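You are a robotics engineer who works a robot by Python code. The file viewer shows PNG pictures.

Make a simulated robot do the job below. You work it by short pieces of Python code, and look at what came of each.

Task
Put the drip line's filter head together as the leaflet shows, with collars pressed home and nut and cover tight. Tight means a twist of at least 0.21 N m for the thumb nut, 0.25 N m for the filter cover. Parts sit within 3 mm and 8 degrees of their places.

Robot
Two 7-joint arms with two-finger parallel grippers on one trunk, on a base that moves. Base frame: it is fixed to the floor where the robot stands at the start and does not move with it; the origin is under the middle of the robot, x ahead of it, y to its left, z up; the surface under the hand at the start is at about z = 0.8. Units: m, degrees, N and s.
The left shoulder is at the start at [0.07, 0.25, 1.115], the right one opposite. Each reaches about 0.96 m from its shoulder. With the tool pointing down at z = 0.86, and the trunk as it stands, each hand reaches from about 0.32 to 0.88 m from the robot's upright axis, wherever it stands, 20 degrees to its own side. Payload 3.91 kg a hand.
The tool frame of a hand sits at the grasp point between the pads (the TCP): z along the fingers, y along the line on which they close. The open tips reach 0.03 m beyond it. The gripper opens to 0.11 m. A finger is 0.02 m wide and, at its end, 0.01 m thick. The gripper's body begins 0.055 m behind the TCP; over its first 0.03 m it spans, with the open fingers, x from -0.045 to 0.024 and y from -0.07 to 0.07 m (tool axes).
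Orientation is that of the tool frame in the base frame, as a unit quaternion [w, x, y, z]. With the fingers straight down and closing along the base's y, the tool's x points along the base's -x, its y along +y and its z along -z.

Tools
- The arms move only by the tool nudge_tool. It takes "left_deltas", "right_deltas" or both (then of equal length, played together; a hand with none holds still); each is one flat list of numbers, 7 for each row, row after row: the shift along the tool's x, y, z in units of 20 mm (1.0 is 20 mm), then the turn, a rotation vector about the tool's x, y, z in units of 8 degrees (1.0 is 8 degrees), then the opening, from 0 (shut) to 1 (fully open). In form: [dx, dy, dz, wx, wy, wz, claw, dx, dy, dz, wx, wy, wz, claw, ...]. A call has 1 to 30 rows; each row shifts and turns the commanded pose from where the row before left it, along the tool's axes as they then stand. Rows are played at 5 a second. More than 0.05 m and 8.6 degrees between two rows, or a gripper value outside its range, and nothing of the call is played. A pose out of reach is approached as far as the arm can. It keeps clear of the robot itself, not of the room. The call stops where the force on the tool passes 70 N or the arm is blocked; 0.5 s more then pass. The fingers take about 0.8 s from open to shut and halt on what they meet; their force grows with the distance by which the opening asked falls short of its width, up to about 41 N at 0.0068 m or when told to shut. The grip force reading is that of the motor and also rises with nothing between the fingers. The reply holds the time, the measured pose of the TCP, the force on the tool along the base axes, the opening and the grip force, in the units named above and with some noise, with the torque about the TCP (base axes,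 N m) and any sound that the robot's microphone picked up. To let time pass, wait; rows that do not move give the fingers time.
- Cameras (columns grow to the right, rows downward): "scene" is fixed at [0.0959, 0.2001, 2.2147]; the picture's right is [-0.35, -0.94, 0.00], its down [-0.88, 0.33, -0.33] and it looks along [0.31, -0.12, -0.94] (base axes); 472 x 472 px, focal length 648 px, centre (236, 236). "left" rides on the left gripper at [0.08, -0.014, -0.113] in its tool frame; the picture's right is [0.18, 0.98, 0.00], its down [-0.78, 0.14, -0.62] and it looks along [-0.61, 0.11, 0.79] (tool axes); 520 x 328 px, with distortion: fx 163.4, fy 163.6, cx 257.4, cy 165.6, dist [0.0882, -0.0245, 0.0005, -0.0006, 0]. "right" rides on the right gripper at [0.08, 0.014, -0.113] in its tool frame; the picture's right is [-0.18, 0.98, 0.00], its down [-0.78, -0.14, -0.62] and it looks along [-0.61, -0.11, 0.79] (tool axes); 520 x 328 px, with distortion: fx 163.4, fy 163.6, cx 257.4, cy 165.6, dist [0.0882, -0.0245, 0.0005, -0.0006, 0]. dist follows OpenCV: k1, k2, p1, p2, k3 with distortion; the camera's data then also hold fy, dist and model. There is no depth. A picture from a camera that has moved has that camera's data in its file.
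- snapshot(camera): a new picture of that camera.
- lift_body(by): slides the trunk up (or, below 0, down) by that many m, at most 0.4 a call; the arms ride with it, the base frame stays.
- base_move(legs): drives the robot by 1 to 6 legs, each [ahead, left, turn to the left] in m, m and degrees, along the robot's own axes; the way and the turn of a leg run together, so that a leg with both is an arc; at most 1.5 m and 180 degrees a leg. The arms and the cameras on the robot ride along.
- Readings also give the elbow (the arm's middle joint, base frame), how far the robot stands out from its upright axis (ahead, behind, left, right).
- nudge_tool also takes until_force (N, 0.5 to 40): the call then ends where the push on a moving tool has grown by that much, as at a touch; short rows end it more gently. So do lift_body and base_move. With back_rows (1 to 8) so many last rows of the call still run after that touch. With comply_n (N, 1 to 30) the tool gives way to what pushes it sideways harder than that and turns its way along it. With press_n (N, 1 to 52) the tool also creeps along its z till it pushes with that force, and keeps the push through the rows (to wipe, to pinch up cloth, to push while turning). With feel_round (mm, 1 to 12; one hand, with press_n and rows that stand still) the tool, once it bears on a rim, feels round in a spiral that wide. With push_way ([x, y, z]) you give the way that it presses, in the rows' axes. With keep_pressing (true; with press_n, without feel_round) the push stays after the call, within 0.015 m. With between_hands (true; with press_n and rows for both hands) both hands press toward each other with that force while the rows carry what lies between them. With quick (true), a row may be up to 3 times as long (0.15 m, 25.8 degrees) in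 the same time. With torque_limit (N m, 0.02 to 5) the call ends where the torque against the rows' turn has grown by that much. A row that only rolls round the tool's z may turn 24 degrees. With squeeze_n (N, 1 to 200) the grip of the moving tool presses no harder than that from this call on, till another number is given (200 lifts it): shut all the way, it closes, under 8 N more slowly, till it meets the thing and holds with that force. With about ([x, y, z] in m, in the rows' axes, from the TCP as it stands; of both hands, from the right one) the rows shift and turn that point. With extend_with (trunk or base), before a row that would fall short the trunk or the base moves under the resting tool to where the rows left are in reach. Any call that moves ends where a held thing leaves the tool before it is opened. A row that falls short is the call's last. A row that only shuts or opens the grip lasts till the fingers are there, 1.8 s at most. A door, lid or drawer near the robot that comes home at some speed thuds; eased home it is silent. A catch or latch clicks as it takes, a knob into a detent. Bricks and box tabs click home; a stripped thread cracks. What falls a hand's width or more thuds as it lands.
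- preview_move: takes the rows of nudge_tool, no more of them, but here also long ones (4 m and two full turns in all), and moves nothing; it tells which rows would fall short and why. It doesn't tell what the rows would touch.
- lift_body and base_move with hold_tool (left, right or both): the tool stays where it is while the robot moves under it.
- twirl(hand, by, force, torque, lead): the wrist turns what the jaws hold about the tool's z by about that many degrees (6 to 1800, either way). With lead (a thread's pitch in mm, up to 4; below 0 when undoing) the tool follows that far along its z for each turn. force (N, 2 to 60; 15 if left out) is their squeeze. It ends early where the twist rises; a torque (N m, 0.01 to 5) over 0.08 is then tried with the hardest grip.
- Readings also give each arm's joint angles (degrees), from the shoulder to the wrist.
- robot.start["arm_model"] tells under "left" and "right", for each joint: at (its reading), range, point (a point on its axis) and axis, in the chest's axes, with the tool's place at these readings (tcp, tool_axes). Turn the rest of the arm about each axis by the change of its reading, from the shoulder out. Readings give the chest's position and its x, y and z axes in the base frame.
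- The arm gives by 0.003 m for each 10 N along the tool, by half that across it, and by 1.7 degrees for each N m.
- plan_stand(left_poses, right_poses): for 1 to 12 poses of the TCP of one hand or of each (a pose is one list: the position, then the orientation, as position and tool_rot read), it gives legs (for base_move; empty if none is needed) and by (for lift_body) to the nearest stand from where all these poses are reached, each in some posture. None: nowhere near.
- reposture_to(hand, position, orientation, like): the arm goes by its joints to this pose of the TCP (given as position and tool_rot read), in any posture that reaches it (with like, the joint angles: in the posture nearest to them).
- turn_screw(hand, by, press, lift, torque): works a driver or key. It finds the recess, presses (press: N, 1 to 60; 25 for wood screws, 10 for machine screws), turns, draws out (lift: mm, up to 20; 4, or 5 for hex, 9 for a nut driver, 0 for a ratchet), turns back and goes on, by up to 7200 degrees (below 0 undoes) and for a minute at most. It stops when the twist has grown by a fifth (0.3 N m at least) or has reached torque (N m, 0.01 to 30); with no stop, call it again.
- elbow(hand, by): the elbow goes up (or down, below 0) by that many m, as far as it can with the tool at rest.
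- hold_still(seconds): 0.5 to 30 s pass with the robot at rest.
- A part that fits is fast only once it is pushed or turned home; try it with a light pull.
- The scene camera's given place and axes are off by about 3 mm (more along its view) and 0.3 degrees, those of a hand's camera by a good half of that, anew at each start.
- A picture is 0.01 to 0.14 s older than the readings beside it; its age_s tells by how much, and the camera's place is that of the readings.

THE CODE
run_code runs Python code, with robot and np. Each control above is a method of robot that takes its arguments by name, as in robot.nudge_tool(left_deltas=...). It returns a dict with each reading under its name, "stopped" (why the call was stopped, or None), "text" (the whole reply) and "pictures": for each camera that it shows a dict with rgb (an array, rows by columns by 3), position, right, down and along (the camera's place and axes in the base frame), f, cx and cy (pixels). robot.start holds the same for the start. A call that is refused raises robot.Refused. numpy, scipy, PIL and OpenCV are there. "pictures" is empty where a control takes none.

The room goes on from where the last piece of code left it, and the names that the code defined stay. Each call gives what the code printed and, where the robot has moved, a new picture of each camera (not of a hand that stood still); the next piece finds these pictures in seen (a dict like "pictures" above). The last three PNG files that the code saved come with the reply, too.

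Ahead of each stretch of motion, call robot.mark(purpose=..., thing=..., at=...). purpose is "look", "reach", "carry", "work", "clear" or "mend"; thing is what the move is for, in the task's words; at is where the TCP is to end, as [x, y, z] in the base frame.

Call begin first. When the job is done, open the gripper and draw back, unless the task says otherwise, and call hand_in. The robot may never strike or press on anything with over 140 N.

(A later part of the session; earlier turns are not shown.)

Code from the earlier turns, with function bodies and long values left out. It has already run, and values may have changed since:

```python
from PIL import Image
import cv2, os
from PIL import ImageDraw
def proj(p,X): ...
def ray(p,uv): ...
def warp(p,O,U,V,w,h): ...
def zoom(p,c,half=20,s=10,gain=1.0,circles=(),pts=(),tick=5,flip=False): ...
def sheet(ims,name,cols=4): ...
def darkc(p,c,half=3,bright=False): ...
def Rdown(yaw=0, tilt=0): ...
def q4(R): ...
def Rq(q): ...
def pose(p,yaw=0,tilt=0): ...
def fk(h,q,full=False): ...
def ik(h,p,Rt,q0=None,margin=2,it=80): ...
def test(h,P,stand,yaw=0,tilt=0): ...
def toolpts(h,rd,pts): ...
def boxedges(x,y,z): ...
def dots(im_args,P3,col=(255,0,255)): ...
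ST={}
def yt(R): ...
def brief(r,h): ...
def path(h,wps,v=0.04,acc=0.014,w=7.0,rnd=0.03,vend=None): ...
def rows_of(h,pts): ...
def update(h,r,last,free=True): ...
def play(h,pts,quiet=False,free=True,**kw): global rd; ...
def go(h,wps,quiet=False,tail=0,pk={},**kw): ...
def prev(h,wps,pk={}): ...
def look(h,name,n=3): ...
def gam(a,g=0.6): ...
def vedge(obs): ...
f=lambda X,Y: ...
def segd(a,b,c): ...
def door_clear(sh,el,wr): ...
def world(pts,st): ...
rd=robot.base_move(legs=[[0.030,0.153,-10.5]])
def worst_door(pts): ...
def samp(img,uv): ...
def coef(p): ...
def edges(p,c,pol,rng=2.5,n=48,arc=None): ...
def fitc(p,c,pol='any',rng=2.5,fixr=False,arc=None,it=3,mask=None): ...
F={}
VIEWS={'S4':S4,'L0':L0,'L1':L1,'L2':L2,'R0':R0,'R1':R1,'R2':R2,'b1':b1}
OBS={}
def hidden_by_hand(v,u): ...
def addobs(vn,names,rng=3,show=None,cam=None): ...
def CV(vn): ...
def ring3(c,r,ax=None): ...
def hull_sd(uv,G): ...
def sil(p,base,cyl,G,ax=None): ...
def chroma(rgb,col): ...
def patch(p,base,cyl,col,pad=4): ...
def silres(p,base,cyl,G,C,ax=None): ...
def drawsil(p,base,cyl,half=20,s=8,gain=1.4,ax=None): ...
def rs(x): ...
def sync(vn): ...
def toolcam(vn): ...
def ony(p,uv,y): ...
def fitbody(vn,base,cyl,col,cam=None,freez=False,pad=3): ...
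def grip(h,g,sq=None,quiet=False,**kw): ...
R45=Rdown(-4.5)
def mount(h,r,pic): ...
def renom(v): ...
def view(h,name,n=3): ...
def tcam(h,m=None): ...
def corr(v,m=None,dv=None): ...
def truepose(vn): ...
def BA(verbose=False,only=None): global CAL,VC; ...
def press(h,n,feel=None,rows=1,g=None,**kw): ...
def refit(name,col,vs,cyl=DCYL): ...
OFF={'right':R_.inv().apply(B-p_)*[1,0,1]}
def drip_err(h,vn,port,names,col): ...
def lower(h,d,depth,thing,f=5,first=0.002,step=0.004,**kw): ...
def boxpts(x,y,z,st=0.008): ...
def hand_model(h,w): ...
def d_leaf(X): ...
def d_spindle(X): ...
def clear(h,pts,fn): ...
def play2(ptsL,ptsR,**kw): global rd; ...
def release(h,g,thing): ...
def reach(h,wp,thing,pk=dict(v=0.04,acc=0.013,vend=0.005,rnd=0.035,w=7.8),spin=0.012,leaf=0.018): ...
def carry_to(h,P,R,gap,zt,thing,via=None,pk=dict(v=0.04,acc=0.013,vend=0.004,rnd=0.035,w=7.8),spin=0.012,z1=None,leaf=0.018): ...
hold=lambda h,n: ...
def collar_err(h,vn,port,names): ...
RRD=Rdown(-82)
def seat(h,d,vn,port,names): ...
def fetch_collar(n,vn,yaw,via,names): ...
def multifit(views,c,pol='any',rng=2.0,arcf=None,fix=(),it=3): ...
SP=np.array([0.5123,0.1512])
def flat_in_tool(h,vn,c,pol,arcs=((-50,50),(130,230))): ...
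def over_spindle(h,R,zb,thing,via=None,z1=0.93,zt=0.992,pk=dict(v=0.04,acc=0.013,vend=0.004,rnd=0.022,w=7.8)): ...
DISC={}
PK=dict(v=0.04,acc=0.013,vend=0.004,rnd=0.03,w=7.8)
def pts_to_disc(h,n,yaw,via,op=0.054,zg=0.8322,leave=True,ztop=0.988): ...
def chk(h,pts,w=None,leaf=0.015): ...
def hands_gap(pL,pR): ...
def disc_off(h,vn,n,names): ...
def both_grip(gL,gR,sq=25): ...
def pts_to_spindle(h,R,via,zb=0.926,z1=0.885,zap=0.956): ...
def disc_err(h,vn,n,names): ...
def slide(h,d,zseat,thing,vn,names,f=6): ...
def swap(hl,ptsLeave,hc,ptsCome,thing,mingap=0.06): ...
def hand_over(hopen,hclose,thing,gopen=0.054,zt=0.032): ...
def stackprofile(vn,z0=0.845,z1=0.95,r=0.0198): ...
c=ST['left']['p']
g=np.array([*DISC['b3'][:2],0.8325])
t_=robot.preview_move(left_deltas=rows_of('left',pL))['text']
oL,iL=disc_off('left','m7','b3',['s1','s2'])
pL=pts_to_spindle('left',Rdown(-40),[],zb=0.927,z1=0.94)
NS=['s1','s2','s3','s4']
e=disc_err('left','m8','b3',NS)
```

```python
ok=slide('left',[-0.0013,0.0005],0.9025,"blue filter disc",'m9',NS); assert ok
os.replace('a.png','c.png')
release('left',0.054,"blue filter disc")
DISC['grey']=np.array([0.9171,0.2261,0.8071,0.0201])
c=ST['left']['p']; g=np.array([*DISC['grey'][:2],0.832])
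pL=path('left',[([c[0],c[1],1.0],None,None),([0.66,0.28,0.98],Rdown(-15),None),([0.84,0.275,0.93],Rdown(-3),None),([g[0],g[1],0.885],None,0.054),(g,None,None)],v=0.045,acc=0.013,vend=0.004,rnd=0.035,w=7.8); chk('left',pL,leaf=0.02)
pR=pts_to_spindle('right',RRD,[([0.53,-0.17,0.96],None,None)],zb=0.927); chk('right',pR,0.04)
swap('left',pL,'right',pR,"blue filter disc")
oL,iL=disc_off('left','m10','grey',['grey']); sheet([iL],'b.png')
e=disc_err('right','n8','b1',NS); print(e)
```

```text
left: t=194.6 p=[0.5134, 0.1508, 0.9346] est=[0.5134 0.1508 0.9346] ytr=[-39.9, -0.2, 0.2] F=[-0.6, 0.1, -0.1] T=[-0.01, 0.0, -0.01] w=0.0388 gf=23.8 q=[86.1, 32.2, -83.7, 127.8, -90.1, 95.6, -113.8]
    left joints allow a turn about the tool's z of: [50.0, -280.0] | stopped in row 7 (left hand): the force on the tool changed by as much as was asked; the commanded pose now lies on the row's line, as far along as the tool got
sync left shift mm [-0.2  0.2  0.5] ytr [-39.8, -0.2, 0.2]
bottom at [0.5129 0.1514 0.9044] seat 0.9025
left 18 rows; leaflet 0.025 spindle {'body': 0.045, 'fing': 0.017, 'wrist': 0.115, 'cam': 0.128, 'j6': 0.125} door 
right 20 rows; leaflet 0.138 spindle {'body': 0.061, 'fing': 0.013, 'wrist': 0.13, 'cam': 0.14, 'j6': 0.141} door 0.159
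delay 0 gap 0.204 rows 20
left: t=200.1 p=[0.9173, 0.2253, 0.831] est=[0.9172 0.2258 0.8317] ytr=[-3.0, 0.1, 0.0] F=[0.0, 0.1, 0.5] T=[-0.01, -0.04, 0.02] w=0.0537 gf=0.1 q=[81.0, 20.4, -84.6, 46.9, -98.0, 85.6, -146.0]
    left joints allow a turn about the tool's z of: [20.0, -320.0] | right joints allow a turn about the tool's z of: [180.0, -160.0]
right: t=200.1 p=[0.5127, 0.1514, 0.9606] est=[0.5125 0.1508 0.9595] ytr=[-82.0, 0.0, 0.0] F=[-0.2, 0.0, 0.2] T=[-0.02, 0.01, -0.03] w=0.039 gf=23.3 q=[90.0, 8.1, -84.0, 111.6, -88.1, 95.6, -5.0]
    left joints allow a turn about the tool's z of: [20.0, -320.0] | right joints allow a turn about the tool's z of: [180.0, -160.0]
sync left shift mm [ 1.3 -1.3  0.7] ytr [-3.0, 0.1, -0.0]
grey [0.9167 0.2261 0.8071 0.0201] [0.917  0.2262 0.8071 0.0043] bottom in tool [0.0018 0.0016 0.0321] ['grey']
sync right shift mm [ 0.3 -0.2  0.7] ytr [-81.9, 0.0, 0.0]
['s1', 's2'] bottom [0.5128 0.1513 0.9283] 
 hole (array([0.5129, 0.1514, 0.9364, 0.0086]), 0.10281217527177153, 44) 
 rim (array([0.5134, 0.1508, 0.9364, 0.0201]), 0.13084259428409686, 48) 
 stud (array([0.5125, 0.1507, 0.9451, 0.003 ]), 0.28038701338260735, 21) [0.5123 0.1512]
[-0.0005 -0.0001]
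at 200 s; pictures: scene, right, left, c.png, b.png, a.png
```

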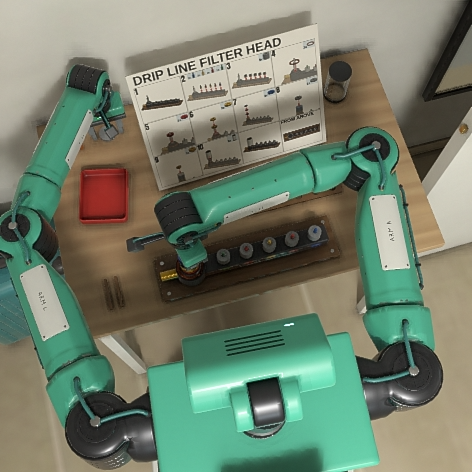

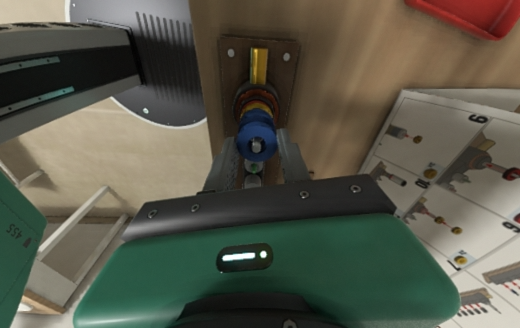

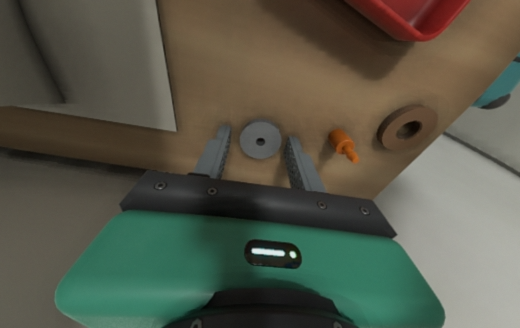

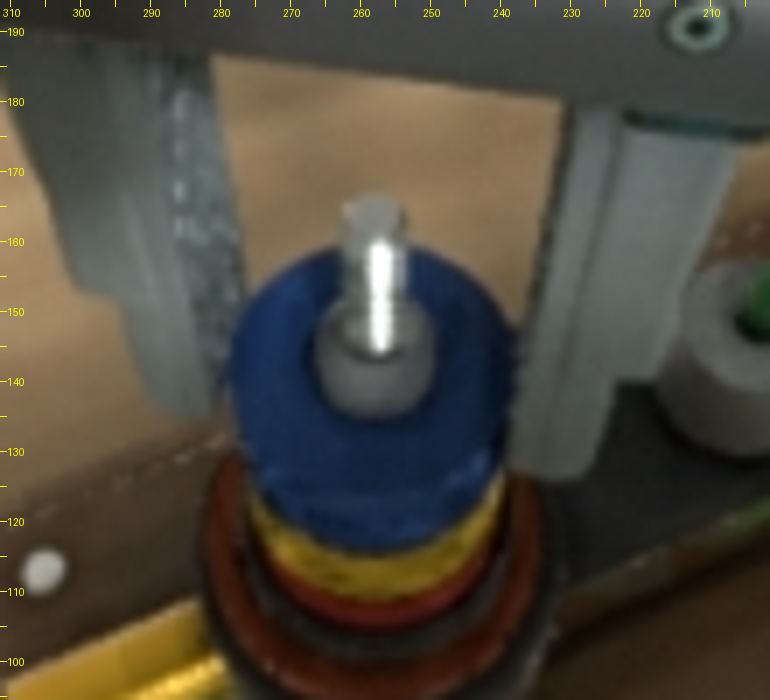

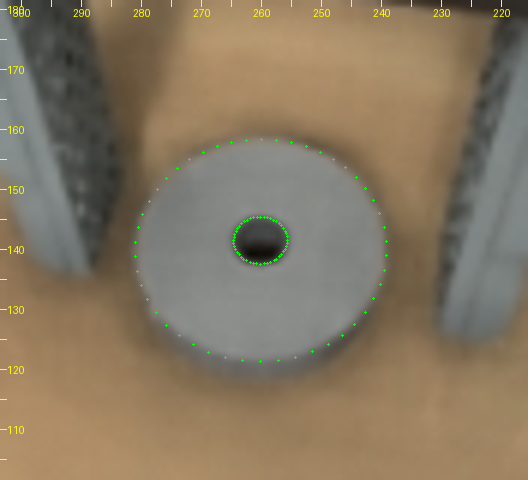

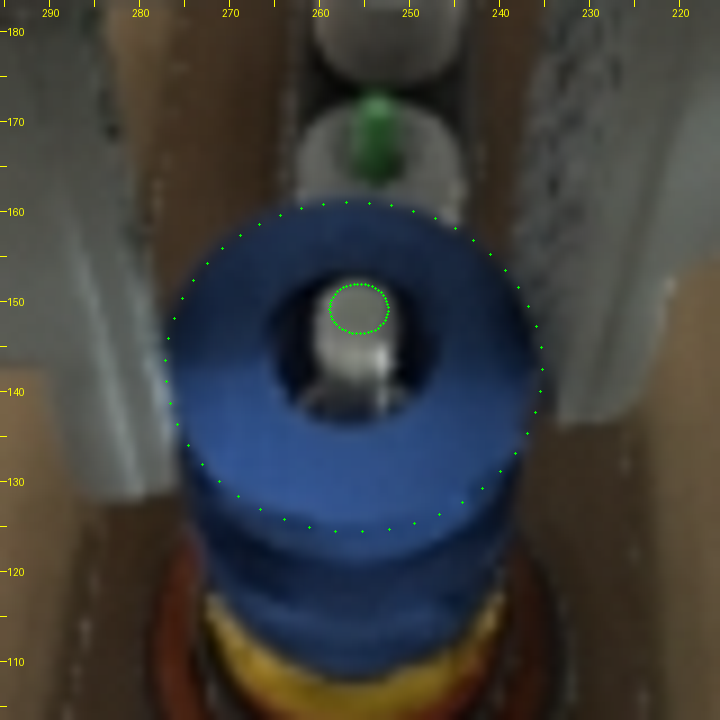

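```python
ok=slide('right',[-0.0006,-0.0003],0.9115,"blue filter disc",'n9',NS); assert ok
os.replace('a.png','c.png')
hand_over('right','left',"grey plate",zt=0.0315); assert 0.036<rd['left_gripper_width']<0.042
vs=['rr1','n1','n4','n7']
nt=multifit(vs,[0.653,-0.2652,0.813,0.013],'yellow',arcf=(110,250)); nh=multifit(vs,[*nt[:3],0.0043],'dark',arcf=(-80,80)); nb=multifit(vs,[*nt[:2],0.8002,0.013],'yellow',arcf=(-70,70),fix=(2,))
sheet([zoom(CV(vn),nt[:3],(34,30),8,1.7,circles=[nt],flip=True) for vn in vs]+[zoom(CV(vn),nt[:3],(34,30),8,1.9,flip=True) for vn in ('n7','r1')],'a.png',3)
```

```text
right: t=202.0 p=[0.5128, 0.1503, 0.9433] est=[0.5128 0.1503 0.9433] ytr=[-82.0, 0.0, 0.0] F=[0.3, 0.6, 1.0] T=[-0.03, 0.01, 0.0] w=0.039 gf=23.3 q=[88.7, 8.2, -85.4, 111.9, -89.8, 94.6, -5.0]
    right joints allow a turn about the tool's z of: [170.0, -160.0] | stopped in row 5 (right hand): the force on the tool changed by as much as was asked; the commanded pose now lies on the row's line, as far along as the tool got
sync right shift mm [-0.4 -0.   0.3] ytr [-82.0, -0.0, -0.0]
bottom at [0.5123 0.151  0.9118] seat 0.9115
left: t=203.2 p=[0.9168, 0.225, 0.8344] est=[0.9182 0.2246 0.8328] ytr=[-3.0, 0.0, 0.0] F=[0.8, 0.1, 0.3] T=[-0.04, 0.01, -0.01] w=0.0385 gf=22.5 q=[81.0, 20.3, -84.5, 46.7, -97.8, 85.7, -146.1]
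    left_mean force: [0.04, 0.18, 0.21] | right_mean force: [-0.01, -0.15, -0.07] | left joints allow a turn about the tool's z of: [20.0, -320.0] | right joints allow a turn about the tool's z of: [170.0, -160.0]
right: t=203.2 p=[0.5126, 0.1504, 0.9435] est=[0.5124 0.1503 0.9436] ytr=[-82.0, 0.0, 0.0] F=[-0.2, 0.7, -0.3] T=[0.01, 0.01, -0.03] w=0.0538 gf=0.0 q=[88.7, 8.2, -85.4, 111.9, -89.7, 94.6, -5.0]
    left_mean force: [0.04, 0.18, 0.21] | right_mean force: [-0.01, -0.15, -0.07] | left joints allow a turn about the tool's z of: [20.0, -320.0] | right joints allow a turn about the tool's z of: [170.0, -160.0]
[ 0.653  -0.2651  0.8133  0.0133] med 0.19 inl 183 / 187
[ 0.6533 -0.265   0.8135  0.0042] med 0.07 inl 192 / 192
[ 0.6517 -0.2652  0.8002  0.0127] med 0.25 inl 116 / 130
at 203 s; pictures: scene, right, left, c.png, a.png
```

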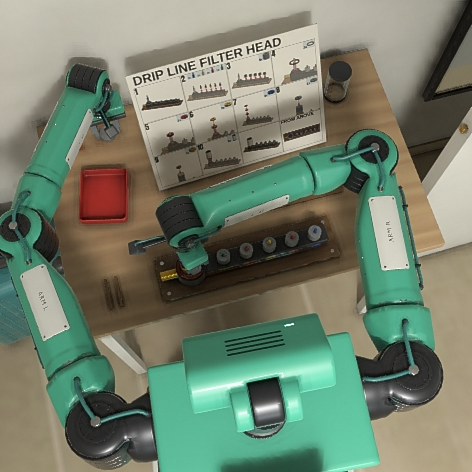

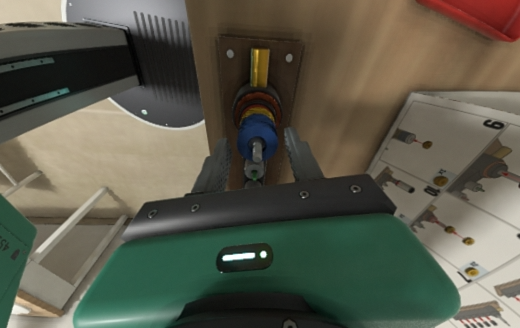

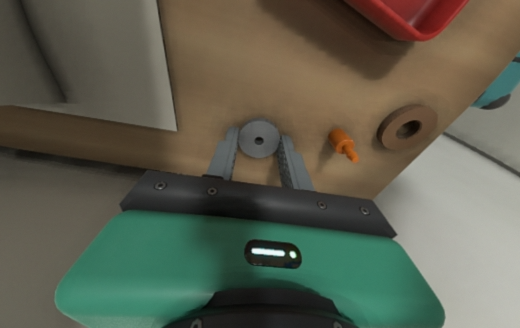

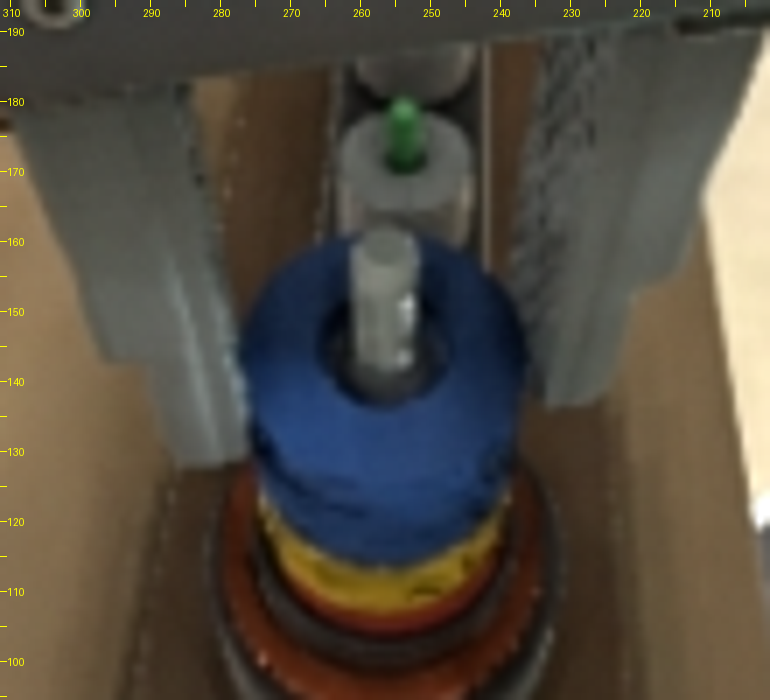

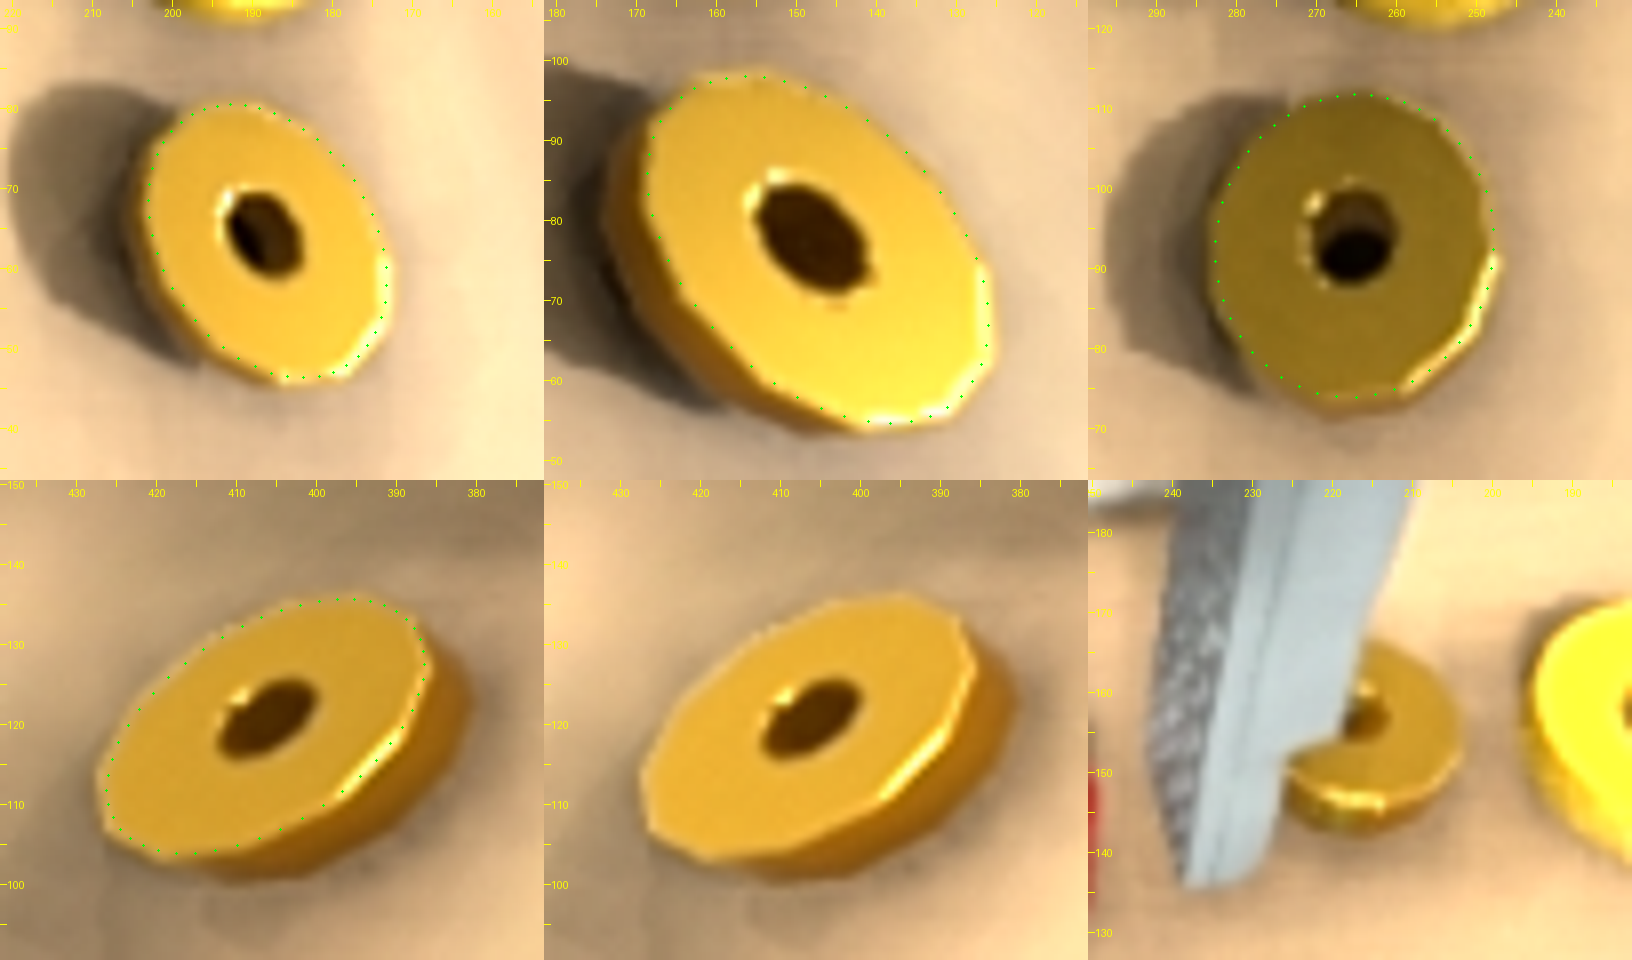

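```python
DISC['nut']=np.array([0.6531,-0.2651,0.8134,0.0134]); F['nut']=([0.6532,-0.2651,0.8134,0.0042],'dark')
pR=pts_to_disc('right','nut',-82,[([0.57,-0.05,0.985],None,None)],op=0.042,zg=0.8335); chk('right',pR)
pL=pts_to_spindle('left',R45,[([0.84,0.28,0.93],None,None),([0.68,0.26,0.97],None,None)],zb=0.9495,zap=0.9495); chk('left',pL,0.04,leaf=0.02)
print([((a+b.apply(OFF['left'])-[*SP,0])*1e3).round(0).tolist() for a,b,_ in pL[-6:]])
swap('right',pR,'left',pL,"grey plate")
oR,iR=disc_off('right','n10','nut',['nut','s3']); sheet([iR],'b.png')
e=disc_err('left','m11','grey',NS); print(e)
q=CV('m11'); a=np.degrees(np.arctan2(*(q['position']-[*SP,0])[1::-1]))
for z,r,pol in ((0.8755,0.02,'-red'),(0.8665,0.02,'red'),(0.8935,0.02,'blue'),(0.852,0.0287,'red')): print(z,fitc(q,[*SP,z,r],pol,fixr=True,arc=(a-50,a+50),rng=1.5))
```

```text
right 18 rows; leaflet 0.018 spindle {'body': 0.054, 'fing': 0.02, 'wrist': 0.124, 'cam': 0.135, 'j6': 0.134} door 0.135
left 17 rows; leaflet 0.025 spindle {'body': 0.084, 'fing': 0.014, 'wrist': 0.152, 'cam': 0.142, 'j6': 0.164} door 
[[90.0, 59.0, 953.0], [57.0, 38.0, 960.0], [28.0, 18.0, 963.0], [6.0, 4.0, 965.0], [0.0, 0.0, 956.0], [0.0, 0.0, 950.0]]
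delay 0 gap 0.175 rows 18
left: t=207.7 p=[0.5141, 0.1516, 0.9815] est=[0.5141 0.1512 0.9816] ytr=[-4.4, 0.0, 0.0] F=[0.1, 0.2, -0.4] T=[-0.03, -0.02, -0.01] w=0.0385 gf=22.5 q=[89.4, 31.9, -79.4, 127.1, -84.2, 98.5, -78.2]
    left joints allow a turn about the tool's z of: [90.0, -250.0] | right joints allow a turn about the tool's z of: [240.0, -100.0]
right: t=207.7 p=[0.6531, -0.2636, 0.8324] est=[ 0.6531 -0.2646  0.8331] ytr=[-81.9, -0.2, 0.0] F=[-0.4, 0.0, 0.3] T=[0.04, 0.01, 0.0] w=0.0425 gf=0.0 q=[76.3, 50.0, -84.0, 93.5, -99.1, 85.8, -65.4]
    left joints allow a turn about the tool's z of: [90.0, -250.0] | right joints allow a turn about the tool's z of: [240.0, -100.0]
sync right shift mm [-0.5  0.4 -1.2] ytr [-81.8, -0.1, 0.0]
nut [ 0.6533 -0.2649  0.8134  0.0134] [ 0.6532 -0.2655  0.8134  0.0043] bottom in tool [-0.0011  0.0005  0.0318] ['nut', 's3']
sync left shift mm [0.3 0.2 0.3] ytr [-4.4, -0.1, 0.0]
['s1', 's2', 's3', 's4'] bottom [0.5126 0.1516 0.9497] 
 hole (array([0.5121, 0.1517, 0.9566, 0.0043]), 0.0009969386649362768, 48) 
 rim (array([0.5117, 0.1516, 0.9566, 0.0201]), 0.1187331139586454, 47) 
 stud (array([0.5113, 0.1516, 0.9451, 0.003 ]), 0.15224721957773896, 15) [0.5123 0.1512]
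[-0.0003 -0.0004]
0.8755 (array([0.5129, 0.1516, 0.8755, 0.02  ]), 0.03299007100318303, 48)
0.8665 (array([0.5106, 0.1511, 0.8665, 0.02  ]), 0.15826348949808222, 48)
0.8935 (array([0.5126, 0.1514, 0.8935, 0.02  ]), 0.08486491408036978, 48)
0.852 (array([0.5113, 0.1515, 0.852 , 0.0287]), 0.26111646008783773, 32)
at 208 s; pictures: scene, right, left, b.png, a.png
```

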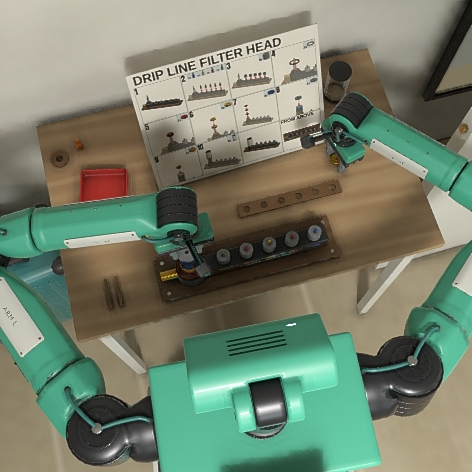

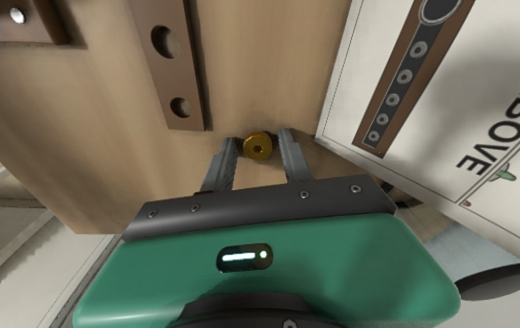

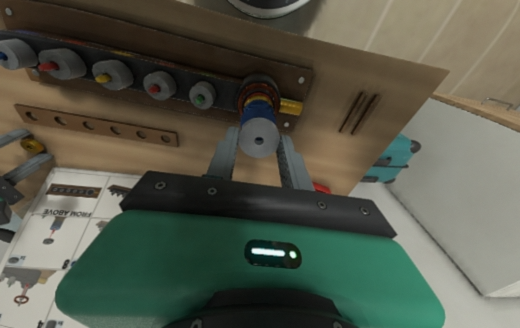

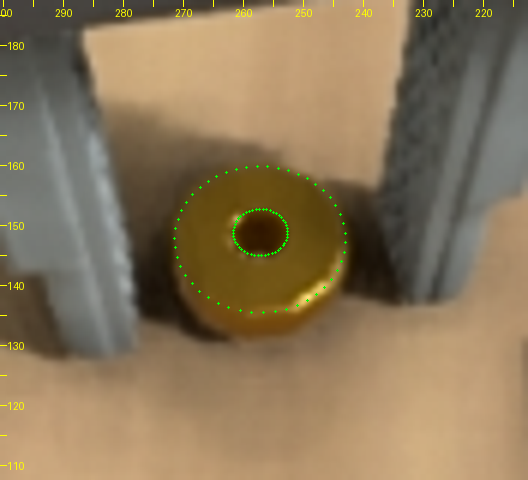

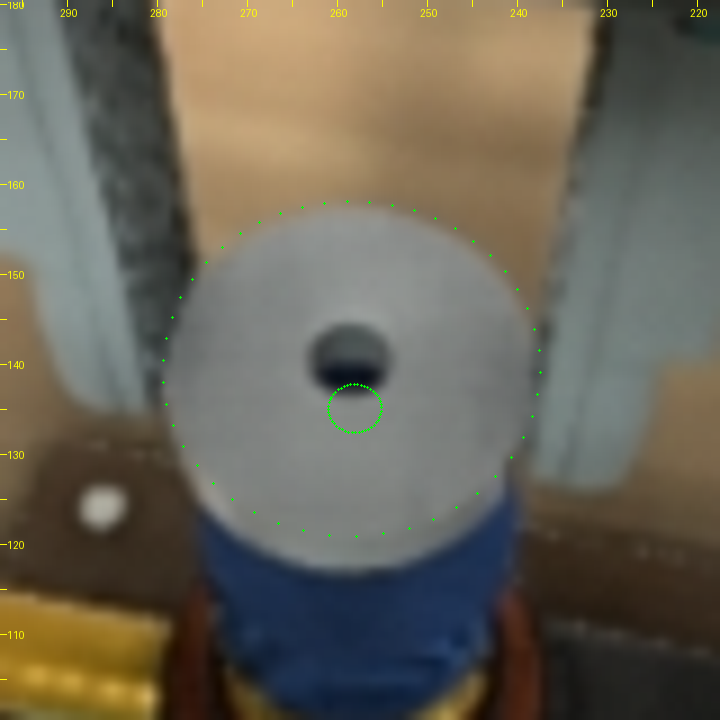

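```python
B0=ST['left']['p']+ST['left']['R'].apply(OFF['left'])
lower('left',[0.0004,-0.0004],B0[2]-0.9205+0.003,"grey plate",first=0.001,step=0.0035,f=6)
view('left','m12'); addobs('m12',NS,cam=CV('m12')); BA(); sync('m12'); print(ST['left']['p']+ST['left']['R'].apply(OFF['left']))
sheet([zoom(VIEWS['m12'],(257,140),(55,50),7,1.6,flip=True)],'a.png')
```

```text
left: t=210.3 p=[0.5141, 0.1505, 0.9541] est=[0.5141 0.1505 0.9541] ytr=[-4.4, 0.0, 0.0] F=[0.5, 1.2, 0.1] T=[0.05, -0.04, 0.02] w=0.0385 gf=23.0 q=[86.8, 32.1, -81.4, 127.6, -88.1, 97.1, -78.4]
    left joints allow a turn about the tool's z of: [90.0, -250.0] | stopped in row 10 (left hand): the force on the tool changed by as much as was asked; the commanded pose now lies on the row's line, as far along as the tool got
went down 0.0278
sync left shift mm [0.3 0.5 0.5] ytr [-4.4, -0.0, 0.1]
[0.5126 0.1512 0.9225]
at 210 s; pictures: scene, left, a.png
```

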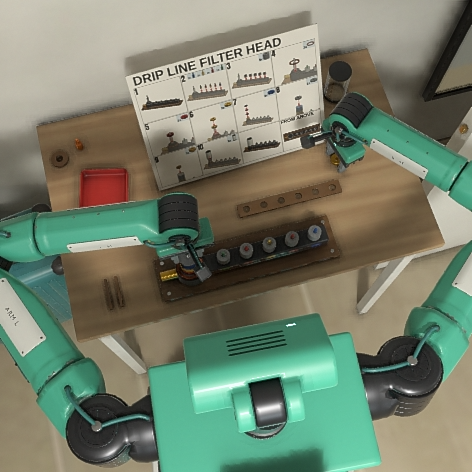

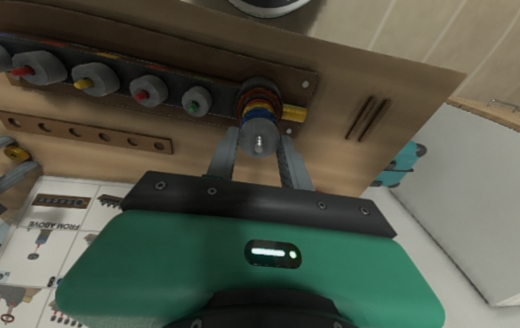

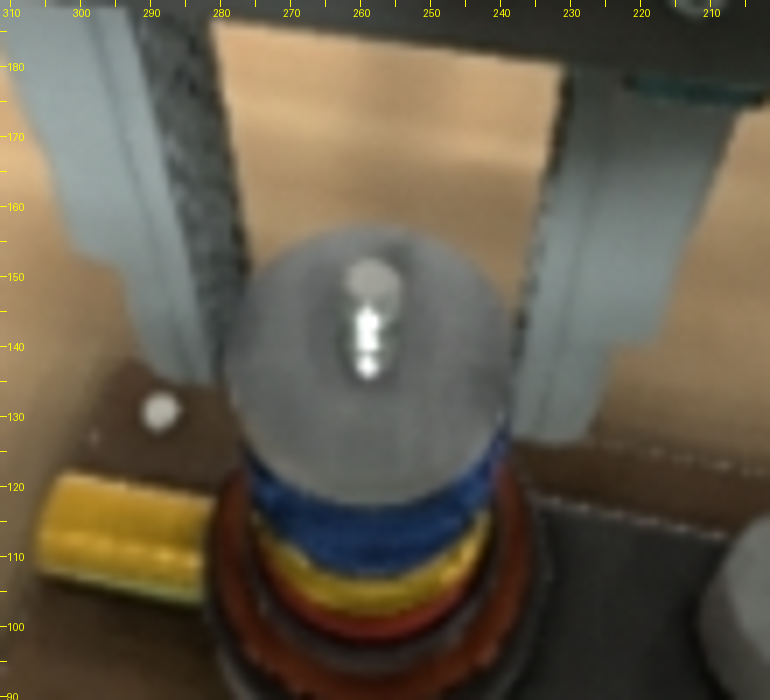

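```python
s=ST['right']; pn=s['p']+s['R'].apply([oR[0],oR[1],-0.0012]); OFF['right']=np.array([0,0,oR[2]+0.0012])
robot.mark(purpose="reach",thing="thumb nut",at=[float(a) for a in pn])
play2([(ST['left']['p'],ST['left']['R'],0.054)]*2,[(pn,s['R'],0.04),(pn,s['R'],0.0)],squeeze_n=25); assert 0.023<rd['right_gripper_width']<0.03
c=ST['left']['p']
pL=path('left',[([c[0],c[1],1.0],None,None),([0.62,0.43,0.99],None,None)],**PK); chk('left',pL)
pR=pts_to_spindle('right',Rdown(0),[([0.585,-0.17,0.945],Rdown(-60),None)],zb=0.9495,zap=0.9495,z1=0.87); chk('right',pR,0.027)
swap('left',pL,'right',pR,"thumb nut")
e=disc_err('right','n11','nut',NS); print(e)
```

```text
left: t=211.8 p=[0.5136, 0.15, 0.952] est=[0.5142 0.1508 0.9541] ytr=[-4.4, -0.1, 0.1] F=[-0.4, -0.2, 0.4] T=[0.02, 0.01, -0.01] w=0.0537 gf=0.2 q=[86.7, 32.0, -81.5, 127.5, -88.1, 97.1, -78.4]
    left joints allow a turn about the tool's z of: [90.0, -250.0] | right joints allow a turn about the tool's z of: [240.0, -100.0]
right: t=211.8 p=[0.652, -0.2667, 0.833] est=[ 0.653  -0.2655  0.8331] ytr=[-81.9, -0.1, 0.3] F=[-0.6, -1.6, 0.6] T=[0.02, -0.02, -0.03] w=0.0251 gf=22.5 q=[76.3, 50.2, -83.9, 93.6, -99.2, 85.7, -65.5]
    left joints allow a turn about the tool's z of: [90.0, -250.0] | right joints allow a turn about the tool's z of: [240.0, -100.0]
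left 12 rows; leaflet 0.229 spindle {'body': 0.065, 'fing': 0.02, 'wrist': 0.134, 'cam': 0.143, 'j6': 0.145} door 
right 18 rows; leaflet 0.026 spindle {'body': 0.084, 'fing': 0.008, 'wrist': 0.153, 'cam': 0.157, 'j6': 0.164} door 0.135
delay 0 gap 0.168 rows 18
left: t=216.6 p=[0.6194, 0.4292, 0.9892] est=[0.6198 0.4297 0.9897] ytr=[-4.4, -0.1, -0.0] F=[-0.9, 0.2, 0.1] T=[0.0, -0.01, -0.02] w=0.0537 gf=0.0 q=[79.4, 73.2, -69.2, 122.0, -86.9, 100.7, -125.3]
    left joints allow a turn about the tool's z of: [40.0, -290.0] | right joints allow a turn about the tool's z of: [260.0, -80.0]
right: t=216.6 p=[0.511, 0.1495, 0.9825] est=[0.5119 0.1506 0.9825] ytr=[-0.0, -0.2, 0.0] F=[-0.1, -0.8, -1.0] T=[0.03, -0.01, 0.02] w=0.0251 gf=21.4 q=[90.6, 8.2, -83.6, 111.3, -87.2, 95.9, -87.3]
    left joints allow a turn about the tool's z of: [40.0, -290.0] | right joints allow a turn about the tool's z of: [260.0, -80.0]
sync right shift mm [ 1.2 -1.2  0.3] ytr [0.0, -0.1, -0.0]
['s1', 's2', 's3', 's4'] bottom [0.513  0.1495 0.9498] 
 hole (array([0.5121, 0.1497, 0.963 , 0.0043]), 0.12353153395130928, 48) 
 rim (array([0.5121, 0.1498, 0.963 , 0.0134]), 0.12304931668312004, 48) 
 stud (array([0.5103, 0.1528, 0.9451, 0.003 ]), 0.2126568195139943, 26) [0.5123 0.1512]
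[-0.0007  0.0017]
at 217 s; pictures: scene, right, left, a.png
```

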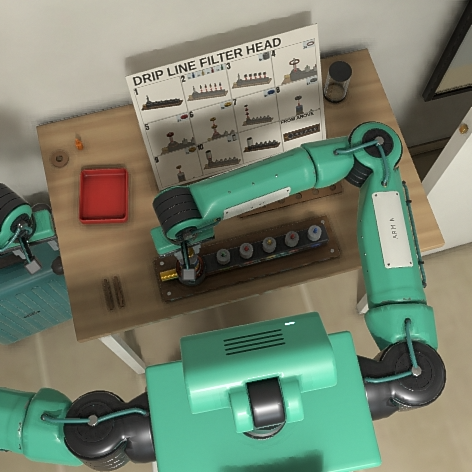

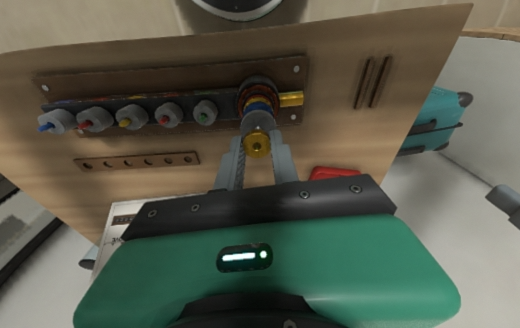

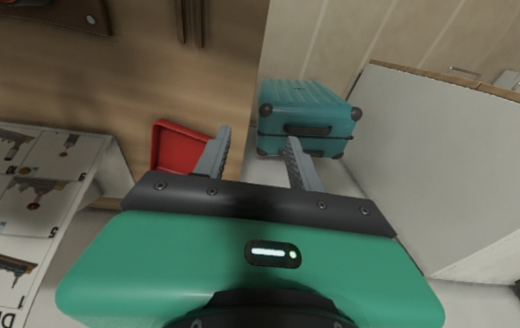

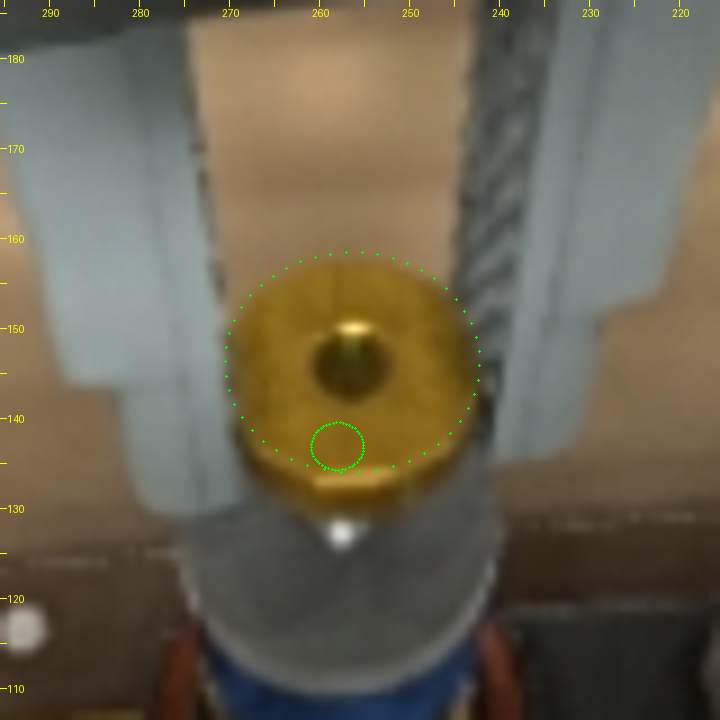

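```python
OFF['right']=np.array([0.0008,0,OFF['right'][2]])
lower('right',[0.0001,0.0015],0.024,"thumb nut",first=0.0007,step=0.0025,f=4)
view('right','n12'); addobs('n12',NS,cam=CV('n12')); BA(); sync('n12'); print(ST['right']['p']+ST['right']['R'].apply(OFF['right']))
sheet([zoom(VIEWS['n12'],(257,135),(45,40),8,1.6,flip=True)],'a.png')
```

```text
right: t=219.0 p=[0.5123, 0.1512, 0.9666] est=[0.5123 0.1512 0.9666] ytr=[0.0, -0.2, -0.1] F=[-0.2, -0.6, -0.1] T=[-0.05, 0.05, -0.01] w=0.0251 gf=21.7 q=[89.4, 8.1, -85.0, 111.4, -88.9, 95.0, -87.3]
    right joints allow a turn about the tool's z of: [260.0, -80.0] | stopped in row 9 (right hand): the force on the tool changed by as much as was asked; the commanded pose now lies on the row's line, as far along as the tool got
went down 0.0162
sync right shift mm [ 0.8 -0.3  0.3] ytr [-0.0, -0.1, -0.2]
[0.5122 0.1508 0.9339]
at 219 s; pictures: scene, right, a.png
```

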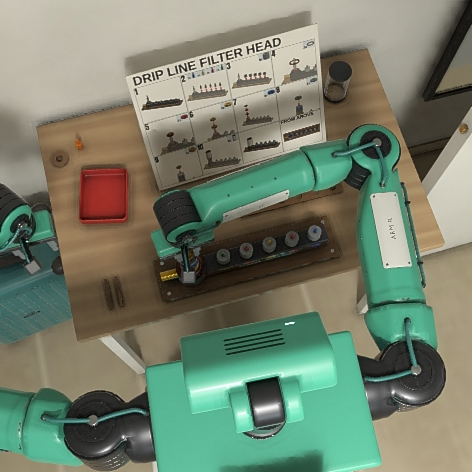

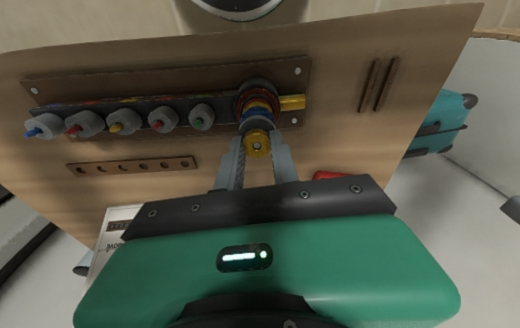

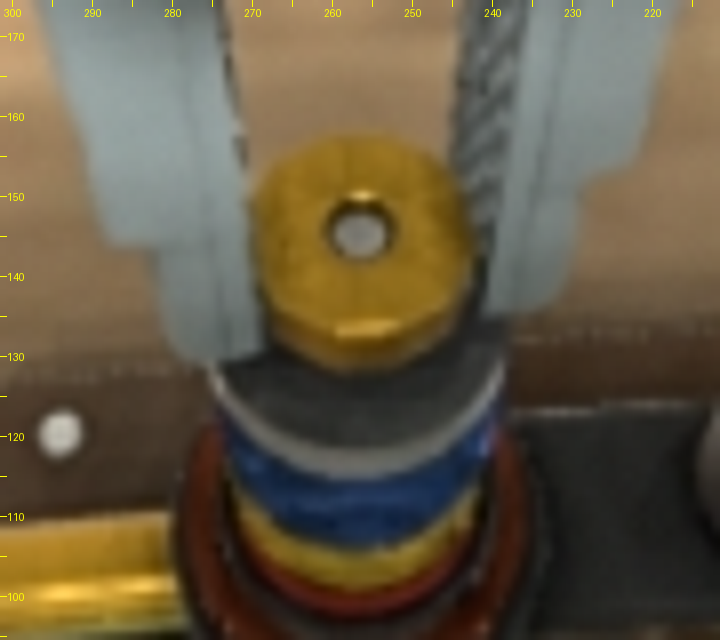

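```python
z0=ST['right']['p'][2]
robot.mark(purpose="work",thing="thumb nut",at=[float(a) for a in ST['right']['p']])
rows=[0,0,0,0,0,0,0]*2+[0,0,0,0,0,1.5,0]+[0,0,0,0,0,3.0,0]*9+[0,0,0,0,0,1.5,0]
rd=robot.nudge_tool(right_deltas=rows,press_n=4,torque_limit=0.15,about=[0.0005,0,0]); update('right',rd,None); brief(rd,'right')
view('right','n13'); addobs('n13',NS,cam=CV('n13')); BA(); sync('n13'); print(ST['right']['p'],'dz',ST['right']['p'][2]-z0,[k[1] for k in OBS if k[0]=='n13'])
sheet([zoom(VIEWS['n13'],(257,135),(45,40),8,1.6,flip=True)],'a.png')
```

```text
right: t=222.4 p=[0.5121, 0.1523, 0.9661] est=[0.5121 0.1523 0.9661] ytr=[119.8, -0.1, 0.2] F=[-0.2, -3.7, 3.8] T=[-0.03, -0.04, 0.01] w=0.0251 gf=22.0 q=[90.9, 8.1, -86.6, 111.4, -87.9, 93.1, 153.0]
    right joints allow a turn about the tool's z of: [20.0, -320.0]
sync right shift mm [-0.7 -0.3 -0.3] ytr [119.9, -0.1, 0.2]
[0.5114 0.152  0.9658] dz -0.0010653078666079674 ['s1']
at 222 s; pictures: scene, right, a.png
```

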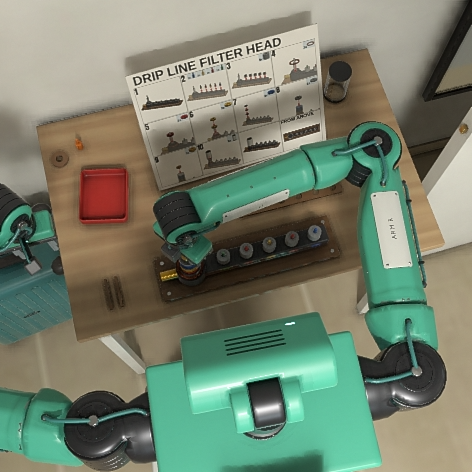

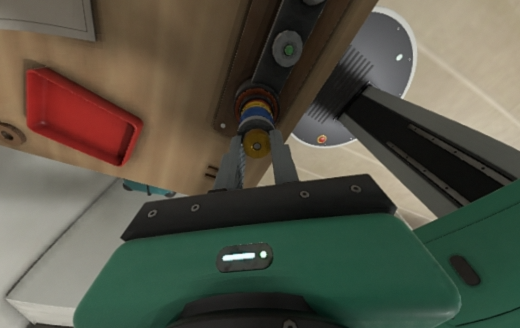

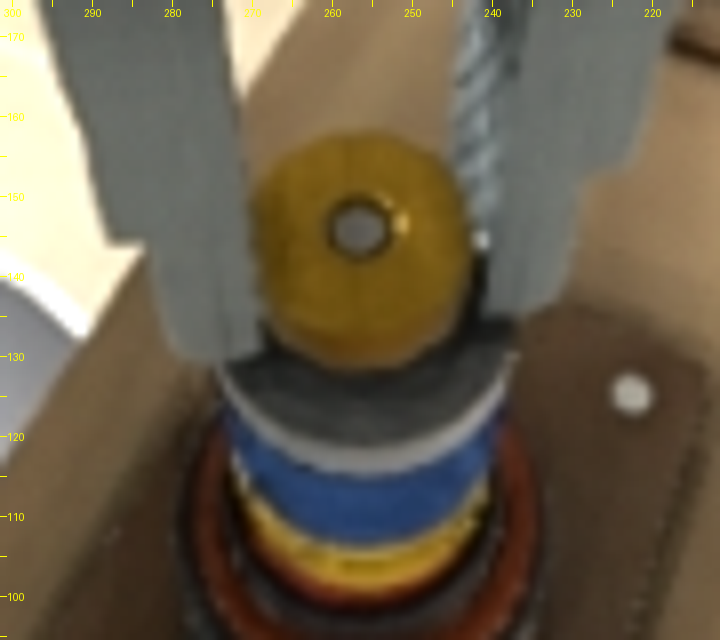

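```python
robot.mark(purpose="work",thing="thumb nut",at=[0.5123,0.1512,0.961])
rd=robot.twirl(hand='right',by=1800,force=15,torque=0.28,lead=1.25); update('right',rd,None); brief(rd,'right'); ST['right']['g']=rd['right_gripper_width']
view('right','n14'); addobs('n14',NS,cam=CV('n14')); BA(); sync('n14'); print(ST['right']['p'],[k[1] for k in OBS if k[0]=='n14'])
sheet([zoom(VIEWS['n14'],(257,135),(45,40),8,1.6,flip=True)],'a.png')
```

```text
right: t=287.4 p=[0.5105, 0.1498, 0.9637] est=[0.5105 0.1498 0.9637] ytr=[119.2, 1.1, -0.0] F=[-0.1, -0.5, -0.1] T=[-0.03, 0.02, 0.03] w=0.0396 gf=0.1 q=[88.9, 8.8, -85.2, 111.9, -89.0, 93.7, 153.4]
    left_mean force: [-0.17, 0.05, 0.19] | right_mean force: [0.33, 0.31, -0.17] | fingers rolled: 1080.0 | strokes: 7
sync right shift mm [ 0.5  0.2 -0.6] ytr [119.1, 1.0, -0.0]
[0.511  0.15   0.9631] ['s1']
at 287 s; pictures: scene, right, a.png
```

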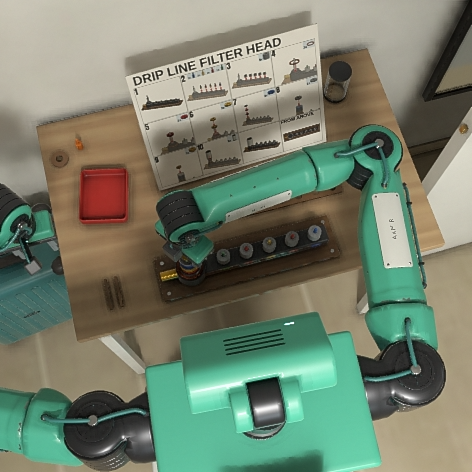

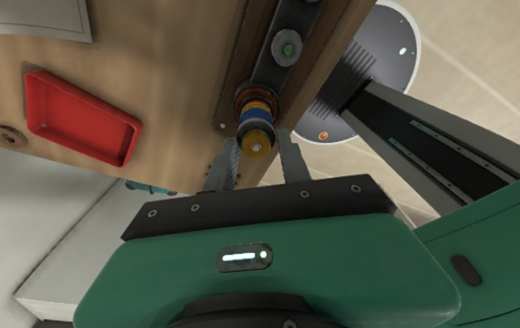

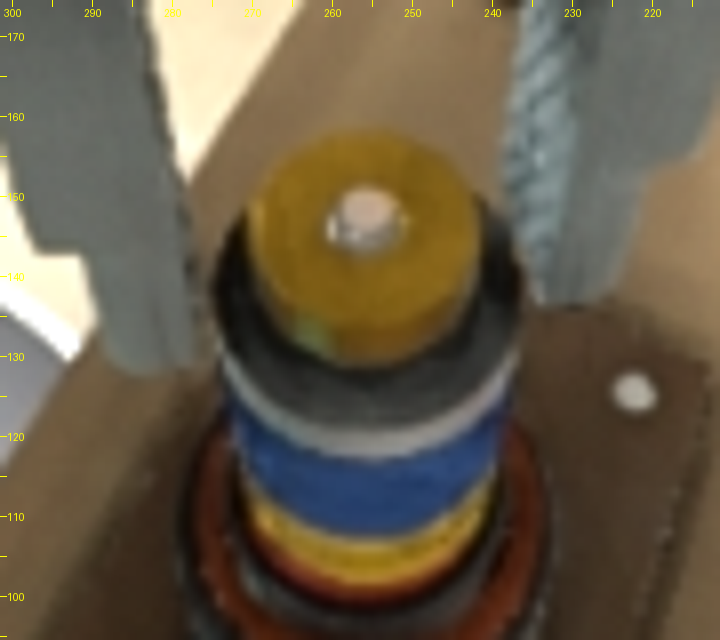

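```python
print(rd['text']); print({k:v for k,v in rd.items() if not k.startswith(('left','right','chest','text'))})
def nutgeo(vn):
    q=CV(vn); st=fitc(q,F['stud'][0],'any',rng=2,fixr=True); a=np.degrees(np.arctan2(*(q['position']-[*SP,0])[1::-1])); c=st[0][:2]; print(vn,'stud',st)
    for nm,z,r,pol,arc in (('nut top',0.942,0.0134,'yellow',(a+115,a+245)),('plate foot',0.9205,0.02,'-blue',(a-50,a+50)),('plate top',0.9275,0.0195,'dark',(a-45,a+45))):
        o=fitc(q,[*c,z,r],pol,fixr=True,arc=arc,rng=3)
        if o is None: continue
        d=ray(q,proj(q,o[0][:3])); t=(c-q['position'][:2])@d[:2]/(d[:2]@d[:2]); print('  ',nm,'z on the axis',round(q['position'][2]+t*d[2],4),o[1:])
for vn in ('n12','n13','n14'): nutgeo(vn)
```

```text
time_s: 287.4
left_position: [0.6192, 0.4289, 0.9891]
left_tool_rot: [-0.001, 0.038, 0.999, 0.0]
left_wrist_force: [0.1, -0.6, -0.4]
left_mean force: [-0.17, 0.05, 0.19]
left_ft_torque: [0.05, 0.0, 0.02]
left_gripper_width: 0.0537
left_finger_force: 0.1
left_joint angles: [79.4, 73.3, -69.2, 122.0, -87.0, 100.7, -125.3]
left_elbow: [0.4122, 0.7293, 1.1121]
right_position: [0.5105, 0.1498, 0.9637]
right_tool_rot: [-0.005, 0.862, -0.506, -0.008]
right_wrist_force: [-0.1, -0.5, -0.1]
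right_mean force: [0.33, 0.31, -0.17]
right_ft_torque: [-0.03, 0.02, 0.03]
right_gripper_width: 0.0396
right_finger_force: 0.1
right_joint angles: [88.9, 8.8, -85.2, 111.9, -89.0, 93.7, 153.4]
right_elbow: [0.5049, -0.2223, 1.1243]
trunk travel left (down, up): [-0.565, 0.375]
robot x, y, heading: [0.0982, 0.1494, -10.7]
stands out: [0.535, 0.29, 0.708, 0.356]
chest position: [0.1027, 0.1506, 1.1293]
chest axes: [[0.983, -0.1837, -0.0034], [0.1837, 0.983, -0.0017], [0.0037, 0.001, 1.0]]
stops so far: 2
fingers rolled: 1080.0
strokes: 7
{'stopped': None, 'time_s': 287.4, 'trunk travel left (down, up)': [-0.565, 0.375], 'robot x, y, heading': [0.0982, 0.1494, -10.7], 'stands out': [0.535, 0.29, 0.708, 0.356], 'stops so far': 2, 'fingers rolled': 1080.0, 'strokes': 7, 'pictures': {}}
n12 stud (array([0.5123, 0.151 , 0.9451, 0.003 ]), 0.08004768016519816, 43)
   nut top z on the axis 0.9475 (0.12848497669779646, 47)
   plate foot z on the axis 0.9199 (0.09489438491521868, 48)
   plate top z on the axis 0.9276 (0.09031680374588669, 48)
n13 stud (array([0.5114, 0.1513, 0.9451, 0.003 ]), 0.2052579318311517, 40)
   nut top z on the axis 0.9466 (0.12117000824542382, 47)
   plate foot z on the axis 0.9198 (0.09408910246298736, 48)
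   plate top z on the axis 0.9273 (0.09335692148643142, 48)
n14 stud (array([0.5114, 0.151 , 0.9451, 0.003 ]), 0.13567382911477346, 40)
   nut top z on the axis 0.9422 (0.11505912072822289, 47)
   plate foot z on the axis 0.92 (0.08767298568289354, 48)
   plate top z on the axis 0.9273 (0.04261727896277891, 48)
at 287 s; pictures: none, as the robot has not moved
```

```python
robot.mark(purpose="work",thing="thumb nut",at=[0.5115,0.151,0.961])
rd=robot.twirl(hand='right',by=900,force=15,torque=0.28,lead=1.5); update('right',rd,None); brief(rd,'right'); ST['right']['g']=rd['right_gripper_width']
view('right','n15'); addobs('n15',NS,cam=CV('n15')); BA(); sync('n15'); print(ST['right']['p'],[k[1] for k in OBS if k[0]=='n15']); nutgeo('n15')
sheet([zoom(VIEWS['n15'],(257,135),(45,40),8,1.6,flip=True)],'a.png')
```

```text
right: t=329.3 p=[0.5123, 0.1511, 0.9634] est=[0.5123 0.1511 0.9634] ytr=[-146.8, -0.1, -0.6] F=[0.8, -0.7, -0.8] T=[-0.01, -0.01, 0.01] w=0.0393 gf=0.0 q=[88.4, 8.5, -84.7, 111.8, -89.6, 94.8, 59.5]
    left_mean force: [-0.24, -0.02, -0.03] | right_mean force: [-0.15, -0.09, -0.05] | fingers rolled: 321.0 | strokes: 5 | stopped: the twist at the wrist rose to the torque asked for
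sync right shift mm [-0.3  0.  -0.3] ytr [-146.8, -0.0, -0.5]
[0.512  0.1511 0.9631] ['s1', 's2', 's3']
n15 stud (array([0.5119, 0.1509, 0.9451, 0.003 ]), 0.11340757049456288, 48)
   nut top z on the axis 0.9421 (0.13670544014561223, 46)
   plate foot z on the axis 0.9193 (0.09439825681612793, 48)
   plate top z on the axis 0.9264 (0.08476136207707145, 48)
at 329 s; pictures: scene, right, a.png
```

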